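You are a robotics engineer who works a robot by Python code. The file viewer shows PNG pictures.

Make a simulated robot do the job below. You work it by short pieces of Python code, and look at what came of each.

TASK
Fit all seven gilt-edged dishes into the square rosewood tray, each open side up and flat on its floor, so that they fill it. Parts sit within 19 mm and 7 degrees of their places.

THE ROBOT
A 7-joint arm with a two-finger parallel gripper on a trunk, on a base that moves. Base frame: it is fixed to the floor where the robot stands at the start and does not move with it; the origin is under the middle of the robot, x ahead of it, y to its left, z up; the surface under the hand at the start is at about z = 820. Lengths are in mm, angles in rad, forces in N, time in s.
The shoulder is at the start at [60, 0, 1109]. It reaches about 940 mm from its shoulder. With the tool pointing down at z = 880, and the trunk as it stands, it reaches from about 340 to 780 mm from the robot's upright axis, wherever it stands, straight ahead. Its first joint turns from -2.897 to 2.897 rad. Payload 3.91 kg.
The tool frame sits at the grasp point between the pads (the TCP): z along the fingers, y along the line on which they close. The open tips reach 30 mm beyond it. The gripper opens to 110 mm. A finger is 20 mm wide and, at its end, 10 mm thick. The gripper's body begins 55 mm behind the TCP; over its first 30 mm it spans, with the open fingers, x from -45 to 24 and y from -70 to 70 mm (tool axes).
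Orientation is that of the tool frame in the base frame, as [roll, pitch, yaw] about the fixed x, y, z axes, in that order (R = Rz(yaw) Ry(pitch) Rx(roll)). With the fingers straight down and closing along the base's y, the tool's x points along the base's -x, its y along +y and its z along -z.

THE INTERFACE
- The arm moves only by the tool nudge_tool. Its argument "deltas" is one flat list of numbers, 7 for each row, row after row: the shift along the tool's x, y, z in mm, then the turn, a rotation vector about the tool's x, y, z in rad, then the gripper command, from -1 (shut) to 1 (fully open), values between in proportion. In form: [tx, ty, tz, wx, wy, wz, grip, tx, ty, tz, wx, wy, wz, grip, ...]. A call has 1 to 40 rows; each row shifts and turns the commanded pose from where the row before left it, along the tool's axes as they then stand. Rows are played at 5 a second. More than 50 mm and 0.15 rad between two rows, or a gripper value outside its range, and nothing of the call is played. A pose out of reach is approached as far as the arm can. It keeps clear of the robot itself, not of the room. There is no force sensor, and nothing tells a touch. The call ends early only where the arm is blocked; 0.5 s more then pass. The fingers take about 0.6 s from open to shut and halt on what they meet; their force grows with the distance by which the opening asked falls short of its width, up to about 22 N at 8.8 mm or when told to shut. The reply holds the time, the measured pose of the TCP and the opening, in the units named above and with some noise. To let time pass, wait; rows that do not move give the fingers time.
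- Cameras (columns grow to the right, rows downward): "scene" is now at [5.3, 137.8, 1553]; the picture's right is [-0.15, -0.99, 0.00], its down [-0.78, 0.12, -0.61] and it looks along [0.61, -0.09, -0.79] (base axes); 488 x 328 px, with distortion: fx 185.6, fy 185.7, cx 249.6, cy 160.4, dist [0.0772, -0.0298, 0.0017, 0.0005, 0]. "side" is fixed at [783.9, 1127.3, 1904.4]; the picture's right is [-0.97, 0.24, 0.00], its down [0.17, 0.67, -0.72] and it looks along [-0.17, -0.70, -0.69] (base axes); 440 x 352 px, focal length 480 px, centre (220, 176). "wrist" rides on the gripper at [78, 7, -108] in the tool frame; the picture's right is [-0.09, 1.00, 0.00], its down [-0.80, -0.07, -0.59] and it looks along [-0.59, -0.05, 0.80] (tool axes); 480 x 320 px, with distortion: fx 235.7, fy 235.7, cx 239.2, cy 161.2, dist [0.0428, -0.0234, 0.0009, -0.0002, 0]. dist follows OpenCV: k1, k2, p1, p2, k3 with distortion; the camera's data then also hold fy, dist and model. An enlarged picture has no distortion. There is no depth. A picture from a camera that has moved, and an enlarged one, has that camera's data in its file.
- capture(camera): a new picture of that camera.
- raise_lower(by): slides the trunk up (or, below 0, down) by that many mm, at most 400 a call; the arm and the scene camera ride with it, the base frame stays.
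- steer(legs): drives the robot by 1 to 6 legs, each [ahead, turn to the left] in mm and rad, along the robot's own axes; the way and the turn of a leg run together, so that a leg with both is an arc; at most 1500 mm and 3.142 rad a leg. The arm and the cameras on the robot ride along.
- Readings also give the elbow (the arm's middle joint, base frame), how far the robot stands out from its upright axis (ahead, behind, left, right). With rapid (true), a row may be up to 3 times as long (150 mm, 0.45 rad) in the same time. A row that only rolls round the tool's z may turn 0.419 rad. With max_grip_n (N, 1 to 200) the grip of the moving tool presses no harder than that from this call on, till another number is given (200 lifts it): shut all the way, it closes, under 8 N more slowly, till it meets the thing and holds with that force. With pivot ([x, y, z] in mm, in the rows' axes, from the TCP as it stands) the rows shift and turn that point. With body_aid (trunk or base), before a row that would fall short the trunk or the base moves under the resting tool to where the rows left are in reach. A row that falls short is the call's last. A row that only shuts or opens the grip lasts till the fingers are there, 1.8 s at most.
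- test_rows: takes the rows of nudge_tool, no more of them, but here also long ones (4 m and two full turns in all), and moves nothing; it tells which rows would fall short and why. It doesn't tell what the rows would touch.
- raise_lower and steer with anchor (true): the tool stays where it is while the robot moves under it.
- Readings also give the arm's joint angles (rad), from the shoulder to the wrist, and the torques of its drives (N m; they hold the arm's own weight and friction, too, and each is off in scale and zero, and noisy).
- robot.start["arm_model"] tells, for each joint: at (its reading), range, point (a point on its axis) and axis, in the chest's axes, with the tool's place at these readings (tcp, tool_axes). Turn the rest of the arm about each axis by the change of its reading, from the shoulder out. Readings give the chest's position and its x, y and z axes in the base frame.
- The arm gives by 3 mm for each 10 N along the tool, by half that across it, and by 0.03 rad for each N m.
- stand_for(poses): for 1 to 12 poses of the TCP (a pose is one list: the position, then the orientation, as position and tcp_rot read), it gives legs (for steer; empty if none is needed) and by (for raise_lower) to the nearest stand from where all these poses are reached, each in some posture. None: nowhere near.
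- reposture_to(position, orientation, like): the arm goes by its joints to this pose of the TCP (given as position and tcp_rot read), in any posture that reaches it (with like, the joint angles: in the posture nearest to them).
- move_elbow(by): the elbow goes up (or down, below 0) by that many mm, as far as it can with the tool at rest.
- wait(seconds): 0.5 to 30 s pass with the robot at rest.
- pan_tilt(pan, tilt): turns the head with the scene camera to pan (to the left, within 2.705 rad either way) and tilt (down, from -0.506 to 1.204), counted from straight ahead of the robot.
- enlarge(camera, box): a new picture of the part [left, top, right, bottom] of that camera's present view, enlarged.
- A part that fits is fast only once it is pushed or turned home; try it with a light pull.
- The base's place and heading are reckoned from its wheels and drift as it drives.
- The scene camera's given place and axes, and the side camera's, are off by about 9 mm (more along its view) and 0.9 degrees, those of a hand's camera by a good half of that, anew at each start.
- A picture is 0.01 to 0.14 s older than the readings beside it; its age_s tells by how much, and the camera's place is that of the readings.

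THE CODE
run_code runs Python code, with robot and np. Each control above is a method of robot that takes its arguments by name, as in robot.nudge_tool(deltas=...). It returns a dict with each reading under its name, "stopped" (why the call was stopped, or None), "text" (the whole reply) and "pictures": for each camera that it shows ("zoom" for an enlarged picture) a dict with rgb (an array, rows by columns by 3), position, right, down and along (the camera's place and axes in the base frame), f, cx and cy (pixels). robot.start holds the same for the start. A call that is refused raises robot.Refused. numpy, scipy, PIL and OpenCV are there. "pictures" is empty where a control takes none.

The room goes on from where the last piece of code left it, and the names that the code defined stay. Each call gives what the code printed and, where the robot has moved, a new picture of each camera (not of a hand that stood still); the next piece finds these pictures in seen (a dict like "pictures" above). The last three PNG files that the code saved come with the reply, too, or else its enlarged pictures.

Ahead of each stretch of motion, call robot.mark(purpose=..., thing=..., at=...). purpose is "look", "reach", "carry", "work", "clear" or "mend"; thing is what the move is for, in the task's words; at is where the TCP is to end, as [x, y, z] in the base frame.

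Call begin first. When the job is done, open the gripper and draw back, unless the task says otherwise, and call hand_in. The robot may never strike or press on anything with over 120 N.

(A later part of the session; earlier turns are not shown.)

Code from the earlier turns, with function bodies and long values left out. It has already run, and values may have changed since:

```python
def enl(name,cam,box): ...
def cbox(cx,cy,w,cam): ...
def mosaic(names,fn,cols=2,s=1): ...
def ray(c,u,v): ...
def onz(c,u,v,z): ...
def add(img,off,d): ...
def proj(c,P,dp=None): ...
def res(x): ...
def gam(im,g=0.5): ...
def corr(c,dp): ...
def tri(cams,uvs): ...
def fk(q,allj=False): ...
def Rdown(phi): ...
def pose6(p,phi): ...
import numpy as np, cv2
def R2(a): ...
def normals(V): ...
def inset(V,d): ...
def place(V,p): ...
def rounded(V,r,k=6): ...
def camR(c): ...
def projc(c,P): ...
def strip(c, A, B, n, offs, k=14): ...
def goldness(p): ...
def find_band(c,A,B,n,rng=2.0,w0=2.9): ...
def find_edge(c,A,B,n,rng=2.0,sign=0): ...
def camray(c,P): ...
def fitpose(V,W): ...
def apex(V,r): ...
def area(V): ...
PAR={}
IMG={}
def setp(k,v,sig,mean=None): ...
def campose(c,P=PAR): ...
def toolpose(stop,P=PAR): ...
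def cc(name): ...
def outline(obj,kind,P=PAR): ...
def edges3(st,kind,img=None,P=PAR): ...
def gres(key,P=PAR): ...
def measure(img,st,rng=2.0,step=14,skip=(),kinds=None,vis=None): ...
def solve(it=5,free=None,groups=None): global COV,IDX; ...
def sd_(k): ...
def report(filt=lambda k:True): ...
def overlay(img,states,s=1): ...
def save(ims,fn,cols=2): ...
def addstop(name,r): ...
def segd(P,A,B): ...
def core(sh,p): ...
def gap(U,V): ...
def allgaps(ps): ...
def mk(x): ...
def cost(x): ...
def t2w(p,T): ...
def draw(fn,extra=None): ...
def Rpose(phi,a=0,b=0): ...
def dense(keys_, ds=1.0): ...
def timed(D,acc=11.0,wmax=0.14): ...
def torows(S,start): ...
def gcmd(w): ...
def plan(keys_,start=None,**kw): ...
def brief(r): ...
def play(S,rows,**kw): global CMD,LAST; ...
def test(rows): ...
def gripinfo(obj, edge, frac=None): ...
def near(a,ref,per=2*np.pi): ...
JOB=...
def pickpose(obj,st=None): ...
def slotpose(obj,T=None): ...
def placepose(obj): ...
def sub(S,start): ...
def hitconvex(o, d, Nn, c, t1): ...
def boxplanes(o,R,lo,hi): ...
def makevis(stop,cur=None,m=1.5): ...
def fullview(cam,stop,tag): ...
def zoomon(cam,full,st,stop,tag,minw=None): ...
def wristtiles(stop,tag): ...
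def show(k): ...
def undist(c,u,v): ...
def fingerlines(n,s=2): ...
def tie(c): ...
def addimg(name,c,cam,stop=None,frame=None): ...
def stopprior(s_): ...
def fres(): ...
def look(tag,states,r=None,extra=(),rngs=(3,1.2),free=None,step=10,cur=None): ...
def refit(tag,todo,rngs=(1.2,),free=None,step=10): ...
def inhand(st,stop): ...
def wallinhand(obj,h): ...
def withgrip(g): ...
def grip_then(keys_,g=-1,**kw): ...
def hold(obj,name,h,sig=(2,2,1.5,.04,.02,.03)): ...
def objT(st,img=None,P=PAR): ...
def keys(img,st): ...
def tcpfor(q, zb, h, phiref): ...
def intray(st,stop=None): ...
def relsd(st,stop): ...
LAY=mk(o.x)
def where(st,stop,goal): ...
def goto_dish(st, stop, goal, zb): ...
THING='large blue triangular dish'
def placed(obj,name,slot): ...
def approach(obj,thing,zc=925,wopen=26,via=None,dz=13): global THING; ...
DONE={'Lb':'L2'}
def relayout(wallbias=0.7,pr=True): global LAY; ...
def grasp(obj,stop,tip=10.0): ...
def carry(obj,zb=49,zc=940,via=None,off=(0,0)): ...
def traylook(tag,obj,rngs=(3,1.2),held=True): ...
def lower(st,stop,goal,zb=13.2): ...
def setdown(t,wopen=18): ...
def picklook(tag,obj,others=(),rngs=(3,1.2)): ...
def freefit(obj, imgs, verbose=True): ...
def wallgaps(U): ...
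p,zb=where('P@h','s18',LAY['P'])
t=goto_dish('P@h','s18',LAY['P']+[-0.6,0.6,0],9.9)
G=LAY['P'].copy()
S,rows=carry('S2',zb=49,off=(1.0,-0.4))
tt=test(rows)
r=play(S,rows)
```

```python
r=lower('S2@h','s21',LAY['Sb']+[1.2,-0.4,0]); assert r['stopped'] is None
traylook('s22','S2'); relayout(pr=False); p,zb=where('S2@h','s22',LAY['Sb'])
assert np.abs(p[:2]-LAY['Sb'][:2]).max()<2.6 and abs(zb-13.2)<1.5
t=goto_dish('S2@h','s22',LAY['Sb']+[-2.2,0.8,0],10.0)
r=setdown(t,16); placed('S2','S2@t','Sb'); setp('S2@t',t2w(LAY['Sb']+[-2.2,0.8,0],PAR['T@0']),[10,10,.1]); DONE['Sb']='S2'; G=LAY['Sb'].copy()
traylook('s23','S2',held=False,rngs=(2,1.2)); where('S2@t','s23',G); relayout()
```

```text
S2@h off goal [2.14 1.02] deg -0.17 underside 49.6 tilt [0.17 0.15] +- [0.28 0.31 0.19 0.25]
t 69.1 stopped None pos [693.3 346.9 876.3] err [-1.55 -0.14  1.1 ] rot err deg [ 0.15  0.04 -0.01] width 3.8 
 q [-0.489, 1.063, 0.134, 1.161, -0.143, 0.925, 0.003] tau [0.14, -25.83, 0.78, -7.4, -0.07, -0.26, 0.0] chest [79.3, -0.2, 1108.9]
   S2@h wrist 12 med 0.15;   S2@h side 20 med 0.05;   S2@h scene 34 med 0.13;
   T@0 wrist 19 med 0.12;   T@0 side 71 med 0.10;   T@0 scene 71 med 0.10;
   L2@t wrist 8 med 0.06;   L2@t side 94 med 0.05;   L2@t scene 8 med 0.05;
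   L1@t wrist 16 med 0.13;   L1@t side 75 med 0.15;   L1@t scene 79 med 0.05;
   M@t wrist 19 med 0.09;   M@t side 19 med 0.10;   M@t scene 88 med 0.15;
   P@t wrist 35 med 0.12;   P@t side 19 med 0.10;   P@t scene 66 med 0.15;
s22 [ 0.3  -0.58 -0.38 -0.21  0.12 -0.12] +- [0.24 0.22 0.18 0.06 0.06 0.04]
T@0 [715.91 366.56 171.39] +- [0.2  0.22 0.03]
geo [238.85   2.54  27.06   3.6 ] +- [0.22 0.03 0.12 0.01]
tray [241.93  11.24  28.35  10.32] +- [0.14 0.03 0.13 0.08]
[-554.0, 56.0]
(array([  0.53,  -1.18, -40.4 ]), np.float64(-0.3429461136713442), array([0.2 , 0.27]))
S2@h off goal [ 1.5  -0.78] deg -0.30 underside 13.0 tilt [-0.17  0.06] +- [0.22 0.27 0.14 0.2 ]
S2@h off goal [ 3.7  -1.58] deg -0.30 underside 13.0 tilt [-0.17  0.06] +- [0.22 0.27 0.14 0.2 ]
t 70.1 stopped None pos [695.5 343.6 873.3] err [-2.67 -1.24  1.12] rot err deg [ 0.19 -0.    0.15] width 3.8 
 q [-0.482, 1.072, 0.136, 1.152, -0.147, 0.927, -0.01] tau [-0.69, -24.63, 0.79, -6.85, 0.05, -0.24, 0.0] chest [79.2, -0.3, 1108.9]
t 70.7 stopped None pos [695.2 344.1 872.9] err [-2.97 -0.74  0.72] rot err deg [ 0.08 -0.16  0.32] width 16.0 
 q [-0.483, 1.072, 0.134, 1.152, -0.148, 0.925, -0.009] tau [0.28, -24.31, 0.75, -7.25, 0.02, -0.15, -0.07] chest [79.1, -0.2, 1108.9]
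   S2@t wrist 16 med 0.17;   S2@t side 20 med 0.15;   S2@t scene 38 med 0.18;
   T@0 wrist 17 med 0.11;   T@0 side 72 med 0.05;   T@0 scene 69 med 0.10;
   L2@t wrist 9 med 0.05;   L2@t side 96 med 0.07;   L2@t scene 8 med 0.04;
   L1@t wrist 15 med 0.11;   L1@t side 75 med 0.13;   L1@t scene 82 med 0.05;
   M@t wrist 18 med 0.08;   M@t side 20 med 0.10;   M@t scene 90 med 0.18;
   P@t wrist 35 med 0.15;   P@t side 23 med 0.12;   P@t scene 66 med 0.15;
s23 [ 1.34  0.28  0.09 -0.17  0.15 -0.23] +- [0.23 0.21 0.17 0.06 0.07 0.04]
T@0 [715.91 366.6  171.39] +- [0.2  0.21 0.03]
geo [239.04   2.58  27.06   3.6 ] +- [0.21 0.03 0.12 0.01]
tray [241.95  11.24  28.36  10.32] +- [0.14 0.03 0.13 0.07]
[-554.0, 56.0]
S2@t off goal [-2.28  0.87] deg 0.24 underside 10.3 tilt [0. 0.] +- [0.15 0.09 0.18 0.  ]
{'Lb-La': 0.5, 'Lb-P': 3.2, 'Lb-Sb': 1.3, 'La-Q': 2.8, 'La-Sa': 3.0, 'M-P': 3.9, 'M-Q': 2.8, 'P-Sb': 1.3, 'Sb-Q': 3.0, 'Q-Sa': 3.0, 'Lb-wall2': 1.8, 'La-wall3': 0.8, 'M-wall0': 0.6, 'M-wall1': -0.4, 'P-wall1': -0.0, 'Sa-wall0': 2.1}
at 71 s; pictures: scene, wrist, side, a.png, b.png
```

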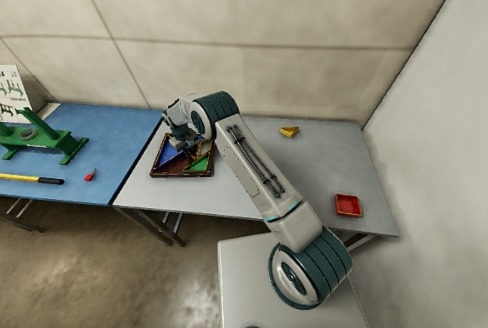

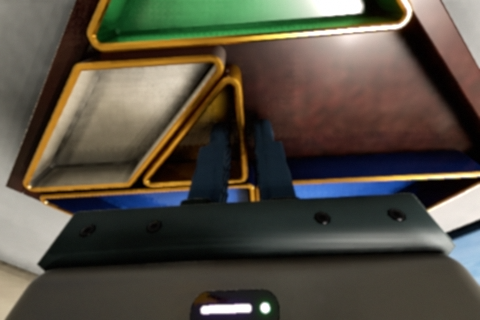

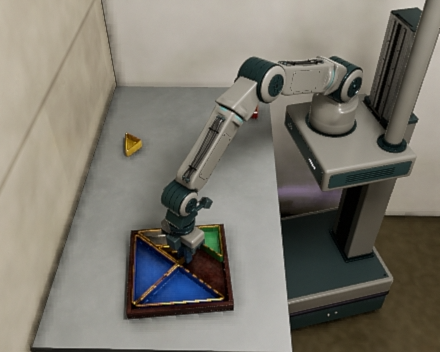

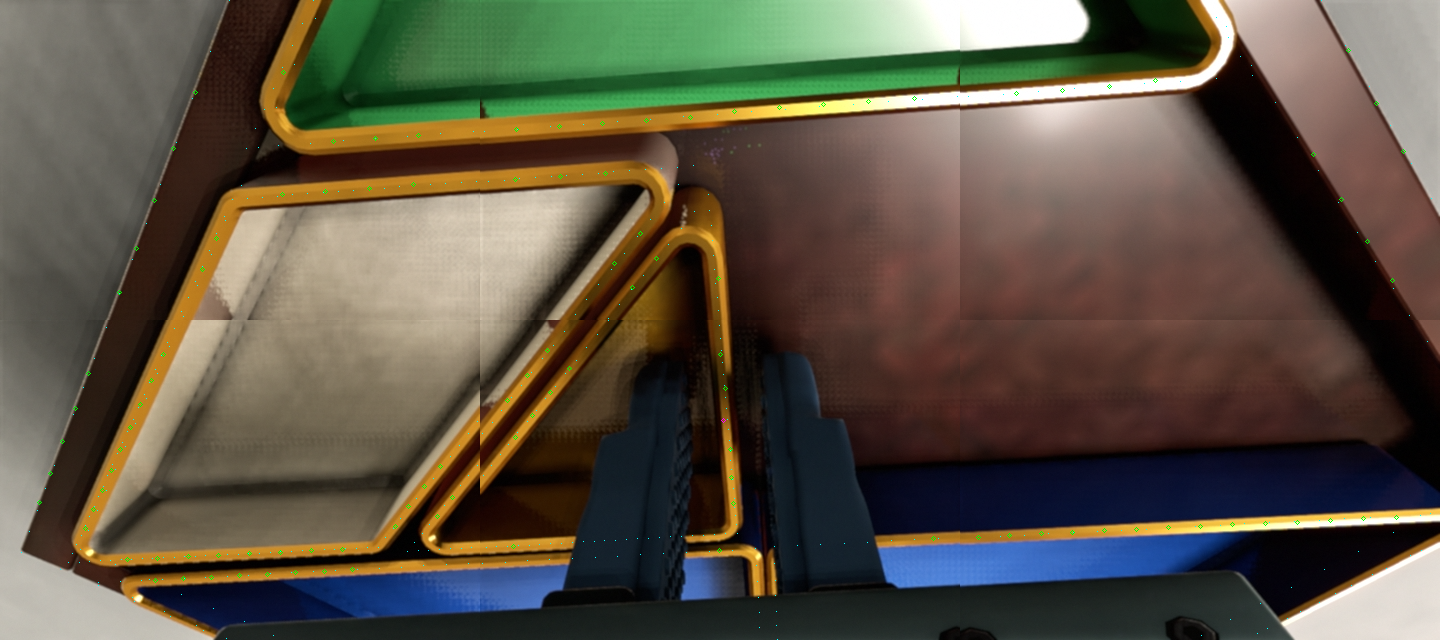

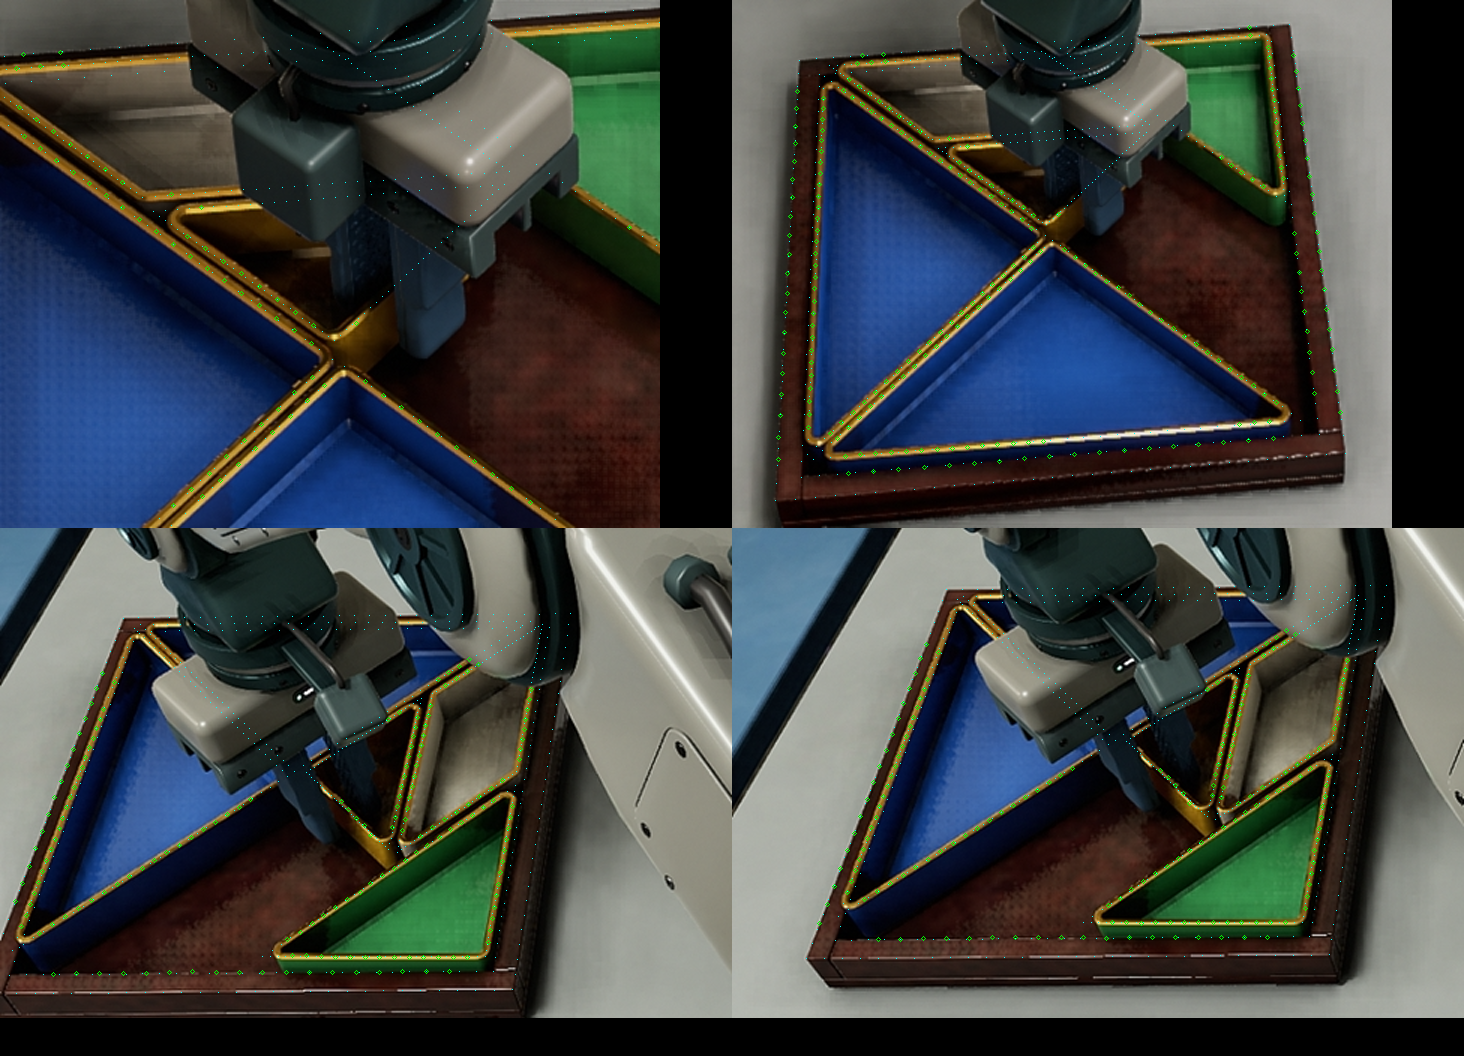

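```python
S,rows=approach('Q','red square dish',wopen=24,via=(510,-30,0.65)); tt=test(rows); print(len(rows),tt,np.hypot(S[:,0]-140,S[:,1]).min()); assert tt.startswith('every')
r=play(S,rows)
picklook('s24','Q'); relayout()
for o in DONE.values(): freefit(o,[n for n in IMG if n.startswith('s24')])
```

```text
23 every row is in reach 315.507548054127
t 75.6 stopped None pos [ 348.2 -248.6  894.8] err [-0.79 -0.53  1.26] rot err deg [ 0.03 -0.01  0.05] width 24.0 
 q [0.84, 0.471, -0.042, 2.435, 0.08, 0.237, -0.649] tau [0.76, -12.48, -0.39, -2.96, -0.05, -0.26, -0.1] chest [79.1, -0.6, 1108.9]
   Q@0 wrist 25 med 0.12;
   T@0 side 80 med 0.05;   T@0 scene 38 med 0.10;
   L2@t side 69 med 0.07;   L2@t scene 57 med 0.15;
   L1@t side 57 med 0.15;   L1@t scene 69 med 0.13;
   M@t side 45 med 0.15;   M@t scene 45 med 0.20;
   P@t side 42 med 0.15;   P@t scene 42 med 0.20;
   S2@t side 28 med 0.24;   S2@t scene 28 med 0.20;
s24 [-0.34 -0.78 -0.39 -0.03  0.02 -0.01] +- [0.32 0.32 0.28 0.11 0.11 0.11]
Q@0 [ 337.22 -285.77  162.48] +- [0.33 0.33 0.15]
T@0 [715.91 366.58 171.39] +- [0.2  0.21 0.03]
geo [238.91   2.56  27.04   3.6 ] +- [0.2  0.03 0.12 0.01]
tray [241.89  11.24  28.37  10.36] +- [0.14 0.03 0.13 0.07]
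[-554.0, 56.0]
(array([ -0.84,  -1.77, -71.87]), np.float64(-0.07657806819026812), array([-0.  ,  0.01]))
{'Lb-La': 0.5, 'Lb-P': 3.2, 'Lb-Sb': 1.3, 'La-Q': 2.8, 'La-Sa': 3.0, 'M-P': 3.9, 'M-Q': 2.8, 'P-Sb': 1.3, 'Sb-Q': 3.0, 'Q-Sa': 3.0, 'Lb-wall2': 1.8, 'La-wall3': 0.8, 'M-wall0': 0.6, 'M-wall1': -0.4, 'P-wall1': -0.0, 'Sa-wall0': 2.1}
L2 shift [-0.12  0.16  0.09] tilt deg [-0.07  0.26 -0.06] rms 0.45 -> 0.38
L1 shift [-0.13  0.05  0.12] tilt deg [-0.    0.02  0.02] rms 0.57 -> 0.51
M shift [0.14 0.15 0.  ] tilt deg [-0.05 -0.21 -0.06] rms 0.55 -> 0.44
P shift [-0.08 -0.03  0.24] tilt deg [-0.31  0.19  0.13] rms 0.56 -> 0.31
S2 shift [-0.33 -0.15  0.53] tilt deg [-0.55  0.63 -0.15] rms 0.51 -> 0.35
at 76 s; pictures: scene, wrist, side, a.png, b.png
```

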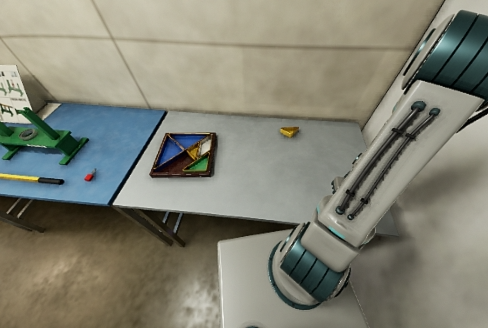

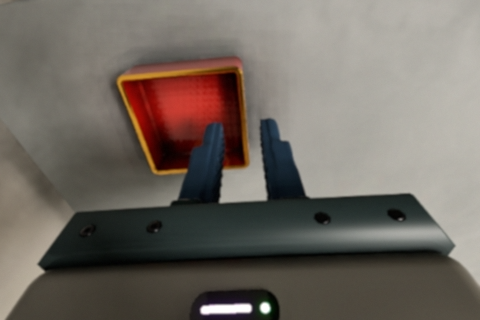

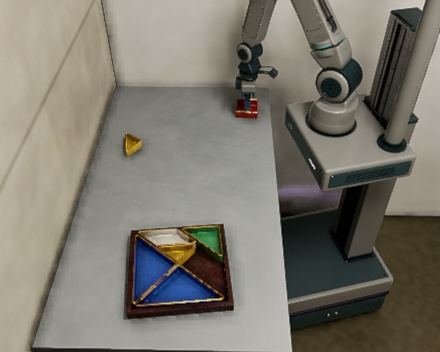

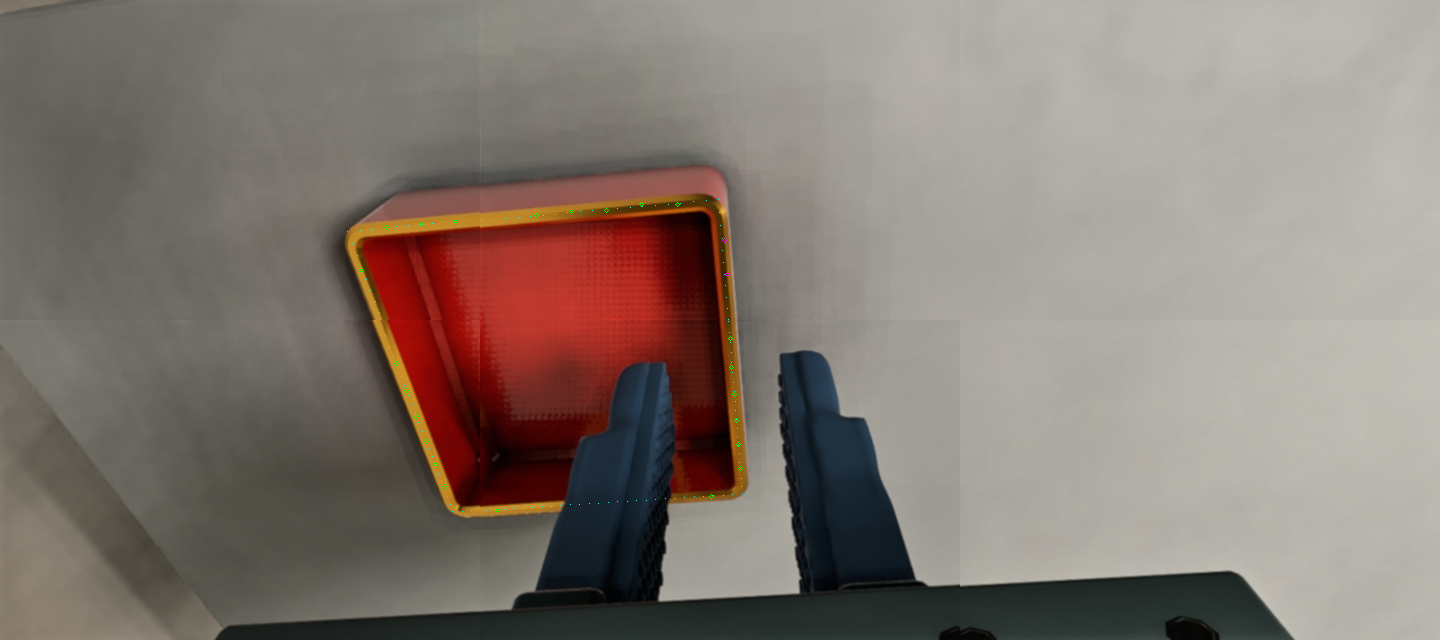

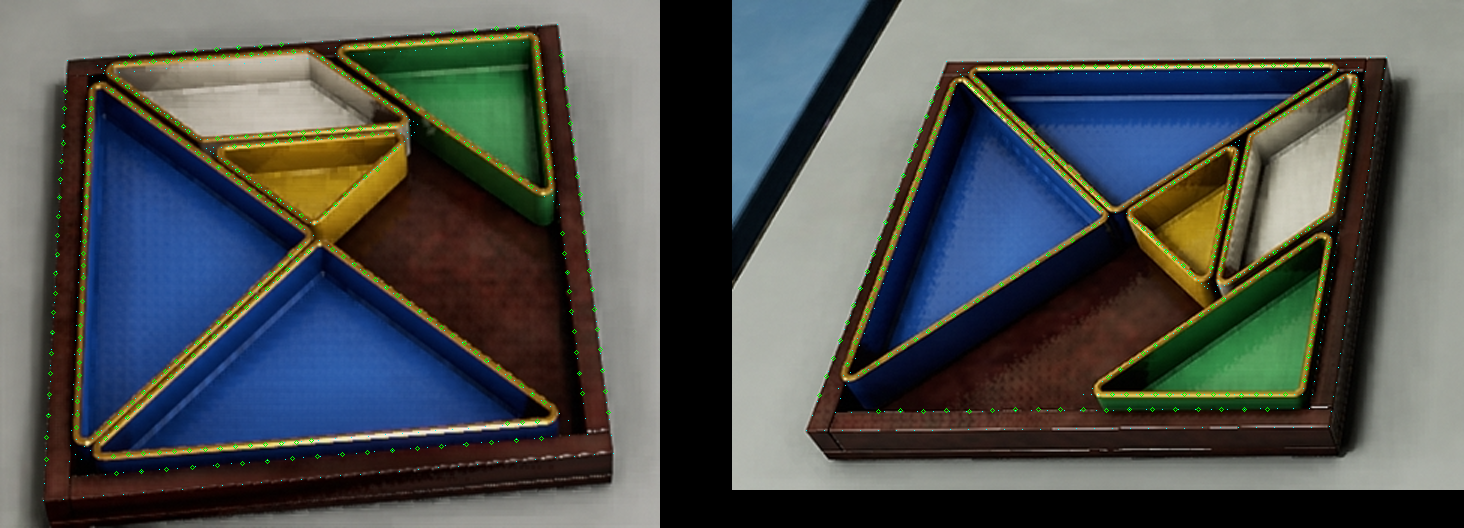

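```python
r=grasp('Q','s24')
assert r['stopped'] is None and 2.5<r['width']<6
S,rows=carry('Q',zb=49,via=(500,0,0.38)); tt=test(rows); print(len(rows),tt,np.hypot(S[:,0]-140,S[:,1]).min(),S[-1]); assert tt.startswith('every')
r=play(S,rows)
traylook('s25','Q'); relayout(); where('Q@h','s25',LAY['Q'])
```

```text
t 77.8 stopped None pos [ 348.5 -248.5  862.8] err [-1.82 -1.86  1.13] rot err deg [ 0.03 -0.01  0.13] width 3.9 
 q [0.85, 0.571, -0.023, 2.429, 0.087, 0.141, -0.649] tau [0.54, -14.26, -0.33, -2.17, 0.02, -0.22, -0.05] chest [79.1, -0.5, 1108.9]
26 every row is in reach 307.7596693160675 [634.15 406.04 911.54   3.78   0.     0.    -1.  ]
t 83.5 stopped None pos [632.9 406.6 912.9] err [-1.25  0.56  1.36] rot err deg [ 0.14 -0.04  0.15] width 3.9 
 q [-0.588, 0.969, 0.176, 1.248, -0.178, 0.939, 0.159] tau [0.21, -24.95, 0.99, -7.41, 0.0, -0.08, -0.07] chest [79.2, -0.2, 1108.9]
   Q@h wrist 17 med 0.03;   Q@h side 30 med 0.06;   Q@h scene 49 med 0.05;
   T@0 wrist 11 med 0.22;   T@0 side 71 med 0.05;   T@0 scene 44 med 0.20;
   L2@t wrist 9 med 0.07;   L2@t side 79 med 0.05;   L2@t scene 6 med 0.11;
   L1@t wrist 5 med 0.26;   L1@t side 66 med 0.16;   L1@t scene 26 med 0.05;
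   M@t wrist 22 med 0.10;   M@t scene 90 med 0.15;
   P@t wrist 23 med 0.09;   P@t side 40 med 0.14;   P@t scene 40 med 0.13;
   S2@t wrist 13 med 0.11;   S2@t side 29 med 0.15;   S2@t scene 38 med 0.06;
s25 [ 0.76 -1.26 -0.64 -0.09  0.11 -0.17] +- [0.24 0.22 0.19 0.06 0.06 0.04]
T@0 [715.89 366.67 171.4 ] +- [0.19 0.2  0.03]
geo [239.01   2.57  27.05   3.6 ] +- [0.2  0.03 0.12 0.01]
tray [241.94  11.24  28.38  10.37] +- [0.13 0.03 0.13 0.07]
[-554.0, 56.0]
(array([  0.25,  -0.95, -39.48]), np.float64(0.023717034581964152), array([-0.04, -0.25]))
{'Lb-La': 0.5, 'Lb-P': 3.1, 'Lb-Sb': 1.3, 'La-Q': 2.8, 'La-Sa': 3.0, 'M-P': 3.9, 'M-Q': 2.8, 'P-Sb': 1.4, 'Sb-Q': 3.0, 'Q-Sa': 3.0, 'Lb-wall2': 1.8, 'La-wall3': 0.8, 'M-wall0': 0.7, 'M-wall1': -0.3, 'P-wall1': 0.0, 'Sa-wall0': 2.1}
Q@h off goal [1.22 0.33] deg 0.00 underside 50.3 tilt [0.3  0.07] +- [0.1  0.11 0.09 0.11]
at 83 s; pictures: scene, wrist, side, a.png, b.png
```

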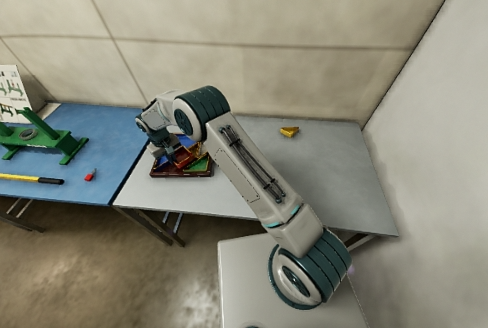

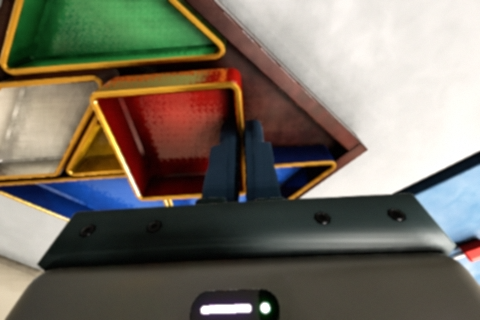

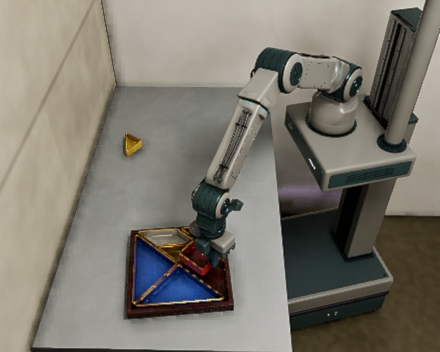

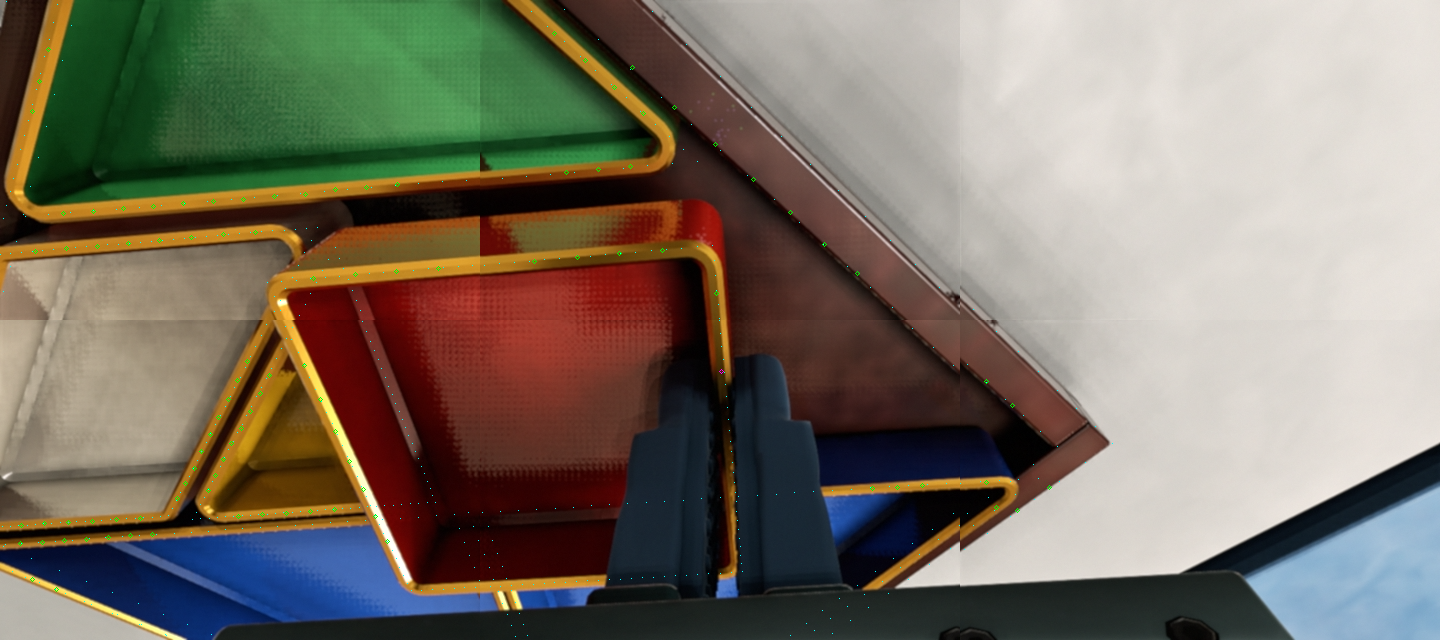

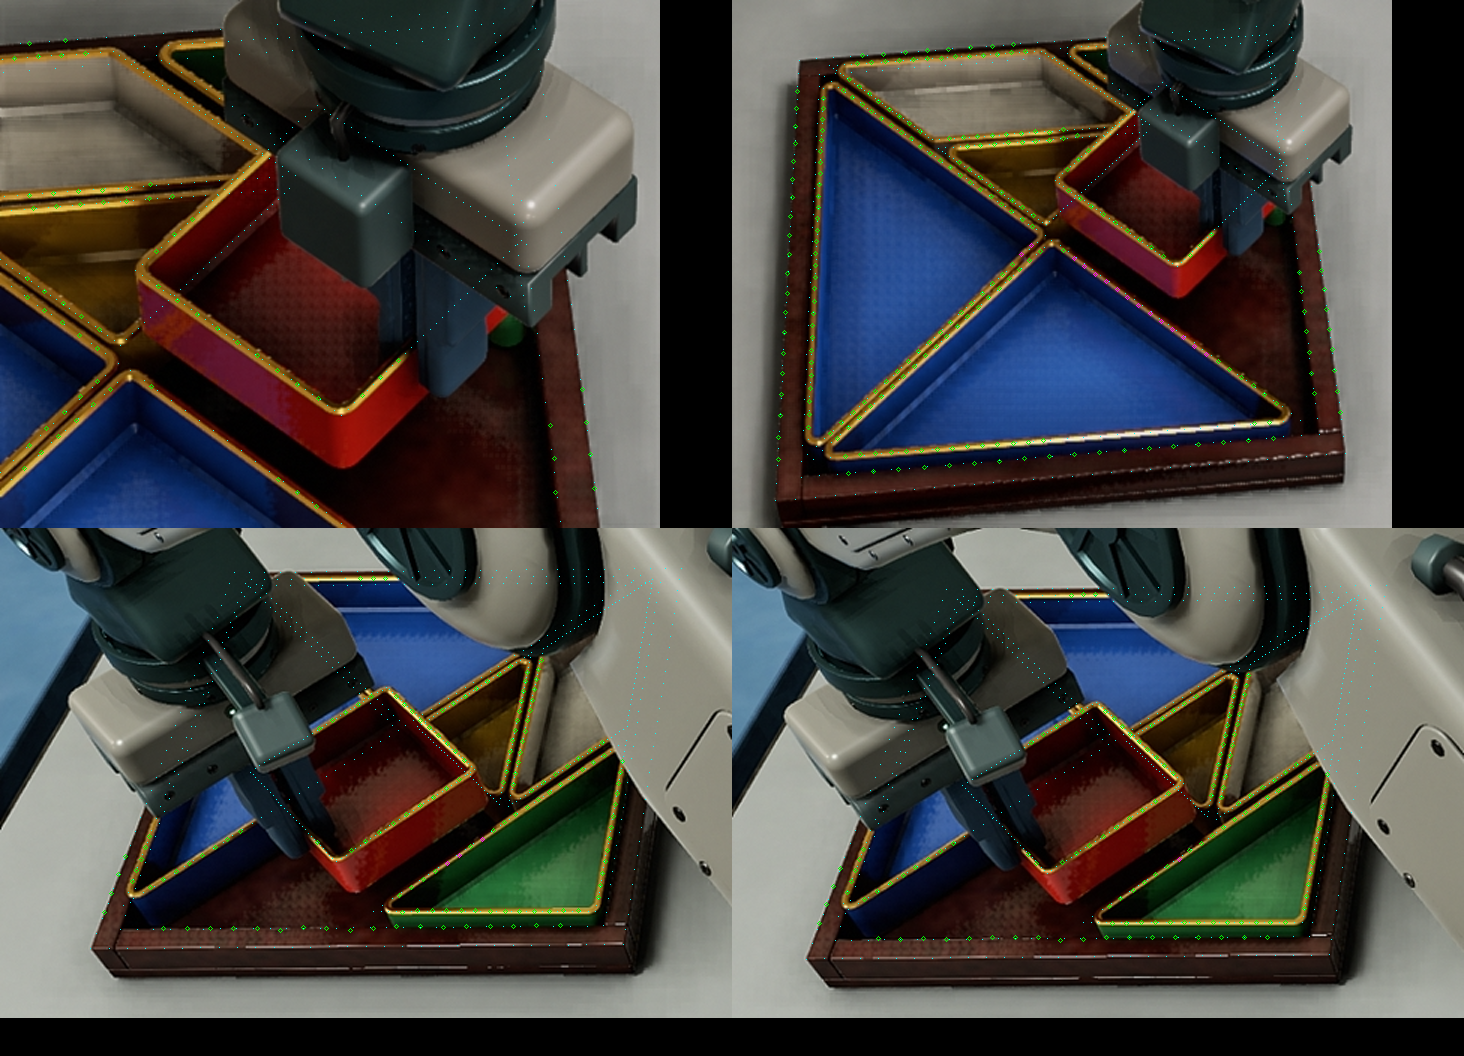

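```python
r=lower('Q@h','s25',LAY['Q']); assert r['stopped'] is None
traylook('s26','Q',rngs=(2,1.2)); relayout(pr=False); p,zb=where('Q@h','s26',LAY['Q'])
assert np.abs(p[:2]-LAY['Q'][:2]).max()<2 and abs(zb-13.2)<1.5
G=LAY['Q']+[-1.1,1.1,0]
t=goto_dish('Q@h','s26',G,10.1)
r=setdown(t,16); placed('Q','Q@t','Q'); setp('Q@t',t2w(G,PAR['T@0']),[10,10,.1]); DONE['Q']='Q'
traylook('s27','Q',held=False,rngs=(2,1.2)); where('Q@t','s27',G); relayout()
```

```text
Q@h off goal [1.22 0.33] deg 0.00 underside 50.3 tilt [0.3  0.07] +- [0.1  0.11 0.09 0.11]
t 85.2 stopped None pos [633.4 406.  877.2] err [-2.01 -0.19  2.71] rot err deg [0.07 0.05 0.15] width 3.9 
 q [-0.593, 1.03, 0.169, 1.237, -0.185, 0.888, 0.161] tau [-0.12, -24.7, 0.92, -7.58, -0.07, -0.22, -0.01] chest [79.3, -0.1, 1108.9]
   Q@h wrist 17 med 0.05;   Q@h side 26 med 0.06;   Q@h scene 40 med 0.11;
   T@0 wrist 9 med 0.25;   T@0 side 65 med 0.05;   T@0 scene 42 med 0.20;
   L2@t side 79 med 0.05;
   L1@t side 76 med 0.10;   L1@t scene 2 med 0.05;
   M@t wrist 17 med 0.11;   M@t scene 82 med 0.09;
   P@t wrist 16 med 0.05;   P@t side 32 med 0.13;   P@t scene 30 med 0.15;
   S2@t wrist 12 med 0.05;   S2@t side 29 med 0.17;   S2@t scene 48 med 0.19;
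s26 [ 1.3  -0.09 -0.69  0.01 -0.05 -0.14] +- [0.23 0.21 0.22 0.09 0.1  0.05]
T@0 [715.84 366.75 171.41] +- [0.18 0.2  0.03]
geo [239.15   2.6   27.05   3.6 ] +- [0.19 0.03 0.12 0.01]
tray [241.98  11.23  28.39  10.37] +- [0.13 0.03 0.13 0.07]
[-554.0, 56.0]
(array([  0.15,  -0.93, -39.51]), np.float64(-0.010606782732560275), array([-0.03, -0.13]))
Q@h off goal [ 0.17 -0.51] deg -0.02 underside 14.5 tilt [ 0.13 -0.03] +- [0.1  0.11 0.07 0.12]
Q@h off goal [ 1.27 -1.61] deg -0.02 underside 14.5 tilt [ 0.13 -0.03] +- [0.1  0.11 0.07 0.12]
t 86.1 stopped None pos [634.  403.6 872. ] err [-2.42 -0.79  1.95] rot err deg [-0.03 -0.02  0.14] width 3.9 
 q [-0.592, 1.035, 0.166, 1.239, -0.187, 0.881, 0.161] tau [-0.43, -24.18, 1.08, -6.83, 0.03, -0.23, -0.02] chest [79.2, -0.2, 1109.0]
t 86.7 stopped None pos [634.  404.6 870.7] err [-2.42  0.21  0.65] rot err deg [-0.11 -0.01  0.08] width 15.8 
 q [-0.593, 1.038, 0.166, 1.237, -0.187, 0.881, 0.161] tau [0.36, -24.59, 1.18, -6.63, 0.05, -0.27, -0.08] chest [79.1, -0.3, 1108.9]
   Q@t wrist 22 med 0.06;   Q@t side 26 med 0.08;   Q@t scene 46 med 0.13;
   T@0 wrist 9 med 0.32;   T@0 side 65 med 0.06;   T@0 scene 42 med 0.20;
   L2@t side 79 med 0.05;
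   L1@t side 77 med 0.10;   L1@t scene 6 med 0.09;
   M@t wrist 17 med 0.06;   M@t scene 80 med 0.08;
   P@t wrist 12 med 0.16;   P@t side 32 med 0.15;   P@t scene 30 med 0.12;
   S2@t wrist 14 med 0.18;   S2@t side 29 med 0.19;   S2@t scene 42 med 0.09;
s27 [ 1.66 -0.41  0.42 -0.04  0.04 -0.11] +- [0.22 0.2  0.26 0.1  0.1  0.05]
T@0 [715.8  366.79 171.41] +- [0.18 0.19 0.03]
geo [239.2    2.6   27.05   3.6 ] +- [0.19 0.03 0.12 0.01]
tray [242.    11.23  28.39  10.37] +- [0.13 0.03 0.13 0.07]
[-554.0, 56.0]
Q@t off goal [-0.18  0.34] deg -0.12 underside 10.4 tilt [0. 0.] +- [0.06 0.06 0.09 0.  ]
{'Lb-La': 0.5, 'Lb-P': 3.1, 'Lb-Sb': 1.3, 'La-Q': 3.0, 'La-Sa': 3.6, 'M-P': 3.9, 'M-Q': 2.8, 'P-Sb': 1.4, 'Sb-Q': 1.1, 'Q-Sa': 3.6, 'Lb-wall2': 1.8, 'La-wall3': 0.8, 'M-wall0': 0.7, 'M-wall1': -0.3, 'P-wall1': -0.0, 'Sa-wall0': 2.7}
at 87 s; pictures: scene, wrist, side, a.png, b.png
```

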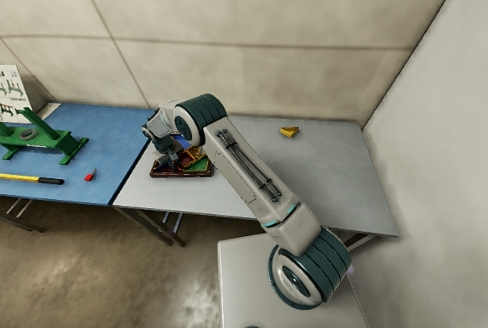

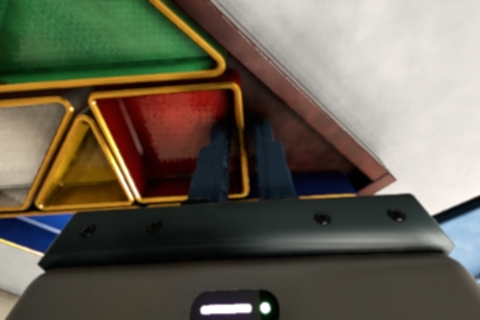

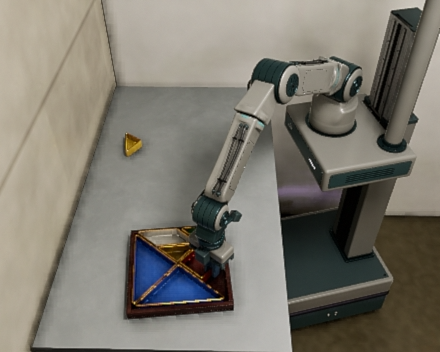

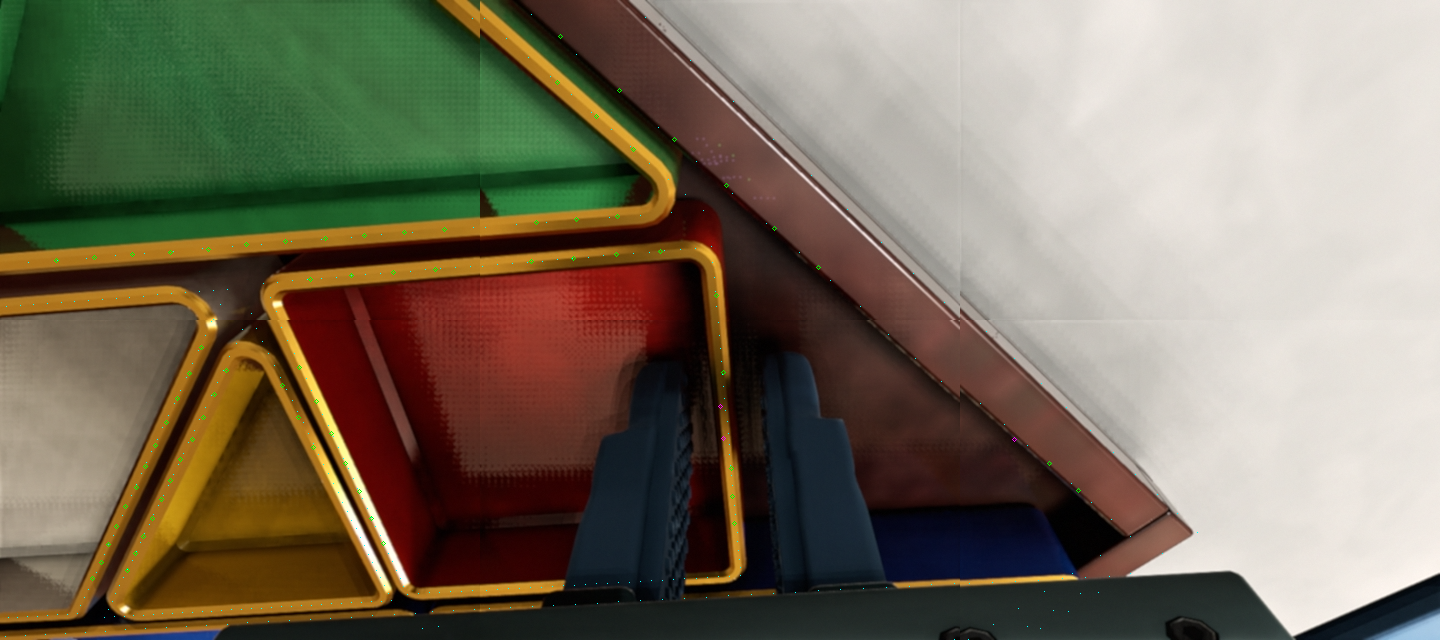

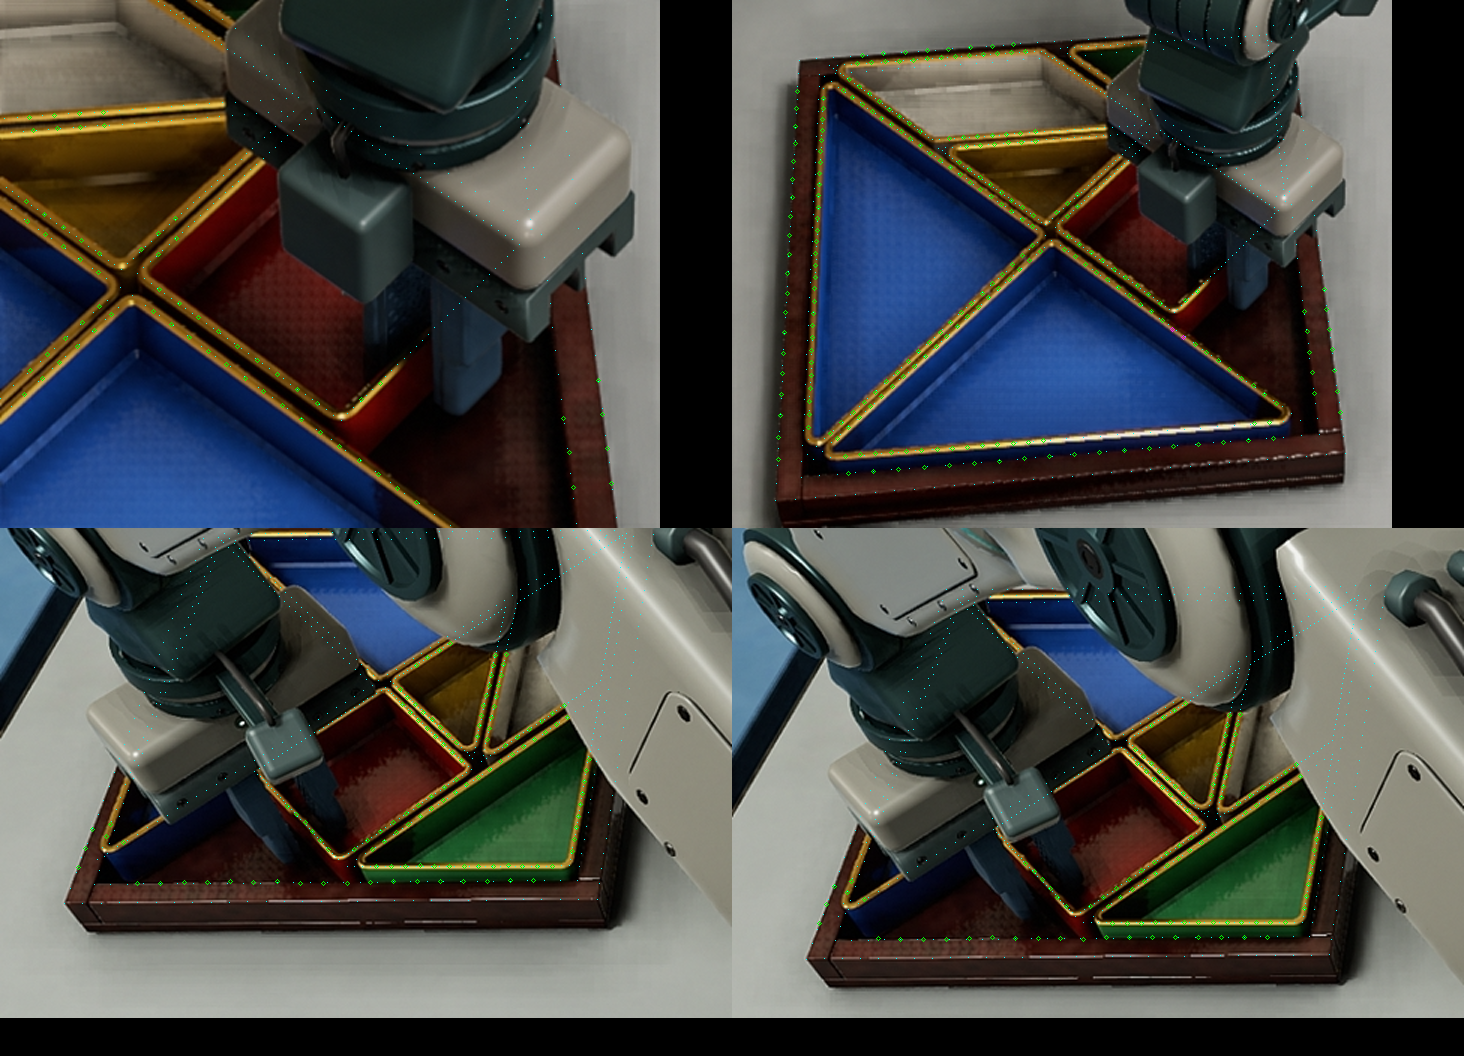

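```python
S,rows=approach('S1','last small yellow triangular dish',wopen=22); tt=test(rows); print(len(rows),tt,S[-1]); assert tt.startswith('every')
robot.mark(purpose='reach',thing=THING,at=[float(S[-1][0]),float(S[-1][1]),float(PAR['zt'][0]+49.4)])
r=play(S,rows)
picklook('s28','S1'); relayout()
for o in DONE.values(): freefit(o,[n for n in IMG if n.startswith('s28')])
```

```text
24 every row is in reach [ 801.06 -185.29  893.36    1.48    0.      0.     -0.6 ]
t 91.9 stopped None pos [ 799.5 -187.6  895. ] err [-1.56 -2.31  1.64] rot err deg [ 0.11 -0.04  0.44] width 21.7 
 q [0.133, 1.155, -0.335, 0.942, 0.346, 1.091, 1.223] tau [0.66, -25.17, -2.28, -7.14, 0.02, -0.29, -0.09] chest [79.1, -0.4, 1108.9]
   S1@0 wrist 20 med 0.15;
   T@0 side 80 med 0.05;   T@0 scene 38 med 0.05;
   L2@t side 69 med 0.05;   L2@t scene 57 med 0.10;
   L1@t side 57 med 0.12;   L1@t scene 69 med 0.07;
   M@t side 45 med 0.15;   M@t scene 45 med 0.10;
   P@t side 42 med 0.10;   P@t scene 42 med 0.10;
   S2@t side 28 med 0.18;   S2@t scene 28 med 0.18;
   Q@t side 36 med 0.16;   Q@t scene 36 med 0.17;
s28 [-0.52  1.05 -0.68 -0.    0.03  0.02] +- [0.34 0.41 0.52 0.11 0.11 0.11]
S1@0 [ 784.21 -183.54   84.26] +- [0.29 0.35 0.23]
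T@0 [715.86 366.86 171.43] +- [0.18 0.19 0.03]
geo [239.2    2.59  27.05   3.6 ] +- [0.18 0.02 0.12 0.01]
tray [242.06  11.24  28.41  10.4 ] +- [0.13 0.03 0.13 0.07]
[-554.0, 56.0]
(array([  1.36,  -2.36, -72.02]), np.float64(-0.7372085220242082), array([0.  , 0.11]))
{'Lb-La': 0.5, 'Lb-P': 3.1, 'Lb-Sb': 1.3, 'La-Q': 3.0, 'La-Sa': 3.6, 'M-P': 3.9, 'M-Q': 2.8, 'P-Sb': 1.4, 'Sb-Q': 1.2, 'Q-Sa': 3.6, 'Lb-wall2': 1.8, 'La-wall3': 0.8, 'M-wall0': 0.7, 'M-wall1': -0.3, 'P-wall1': 0.0, 'Sa-wall0': 2.7}
L2 shift [-0.05  0.05  0.06] tilt deg [-0.08  0.14 -0.04] rms 0.38 -> 0.35
L1 shift [-0.09  0.    0.09] tilt deg [0.01 0.03 0.04] rms 0.49 -> 0.43
M shift [ 0.16  0.12 -0.09] tilt deg [ 0.02 -0.22 -0.08] rms 0.51 -> 0.43
P shift [-0.01 -0.06  0.13] tilt deg [-0.21  0.12  0.14] rms 0.46 -> 0.33
S2 shift [-0.48 -0.12  0.41] tilt deg [-0.49  0.64  0.03] rms 0.46 -> 0.34
Q shift [-0.19  0.23  0.21] tilt deg [0.18 0.15 0.08] rms 0.54 -> 0.41
at 92 s; pictures: scene, wrist, side, a.png, b.png
```

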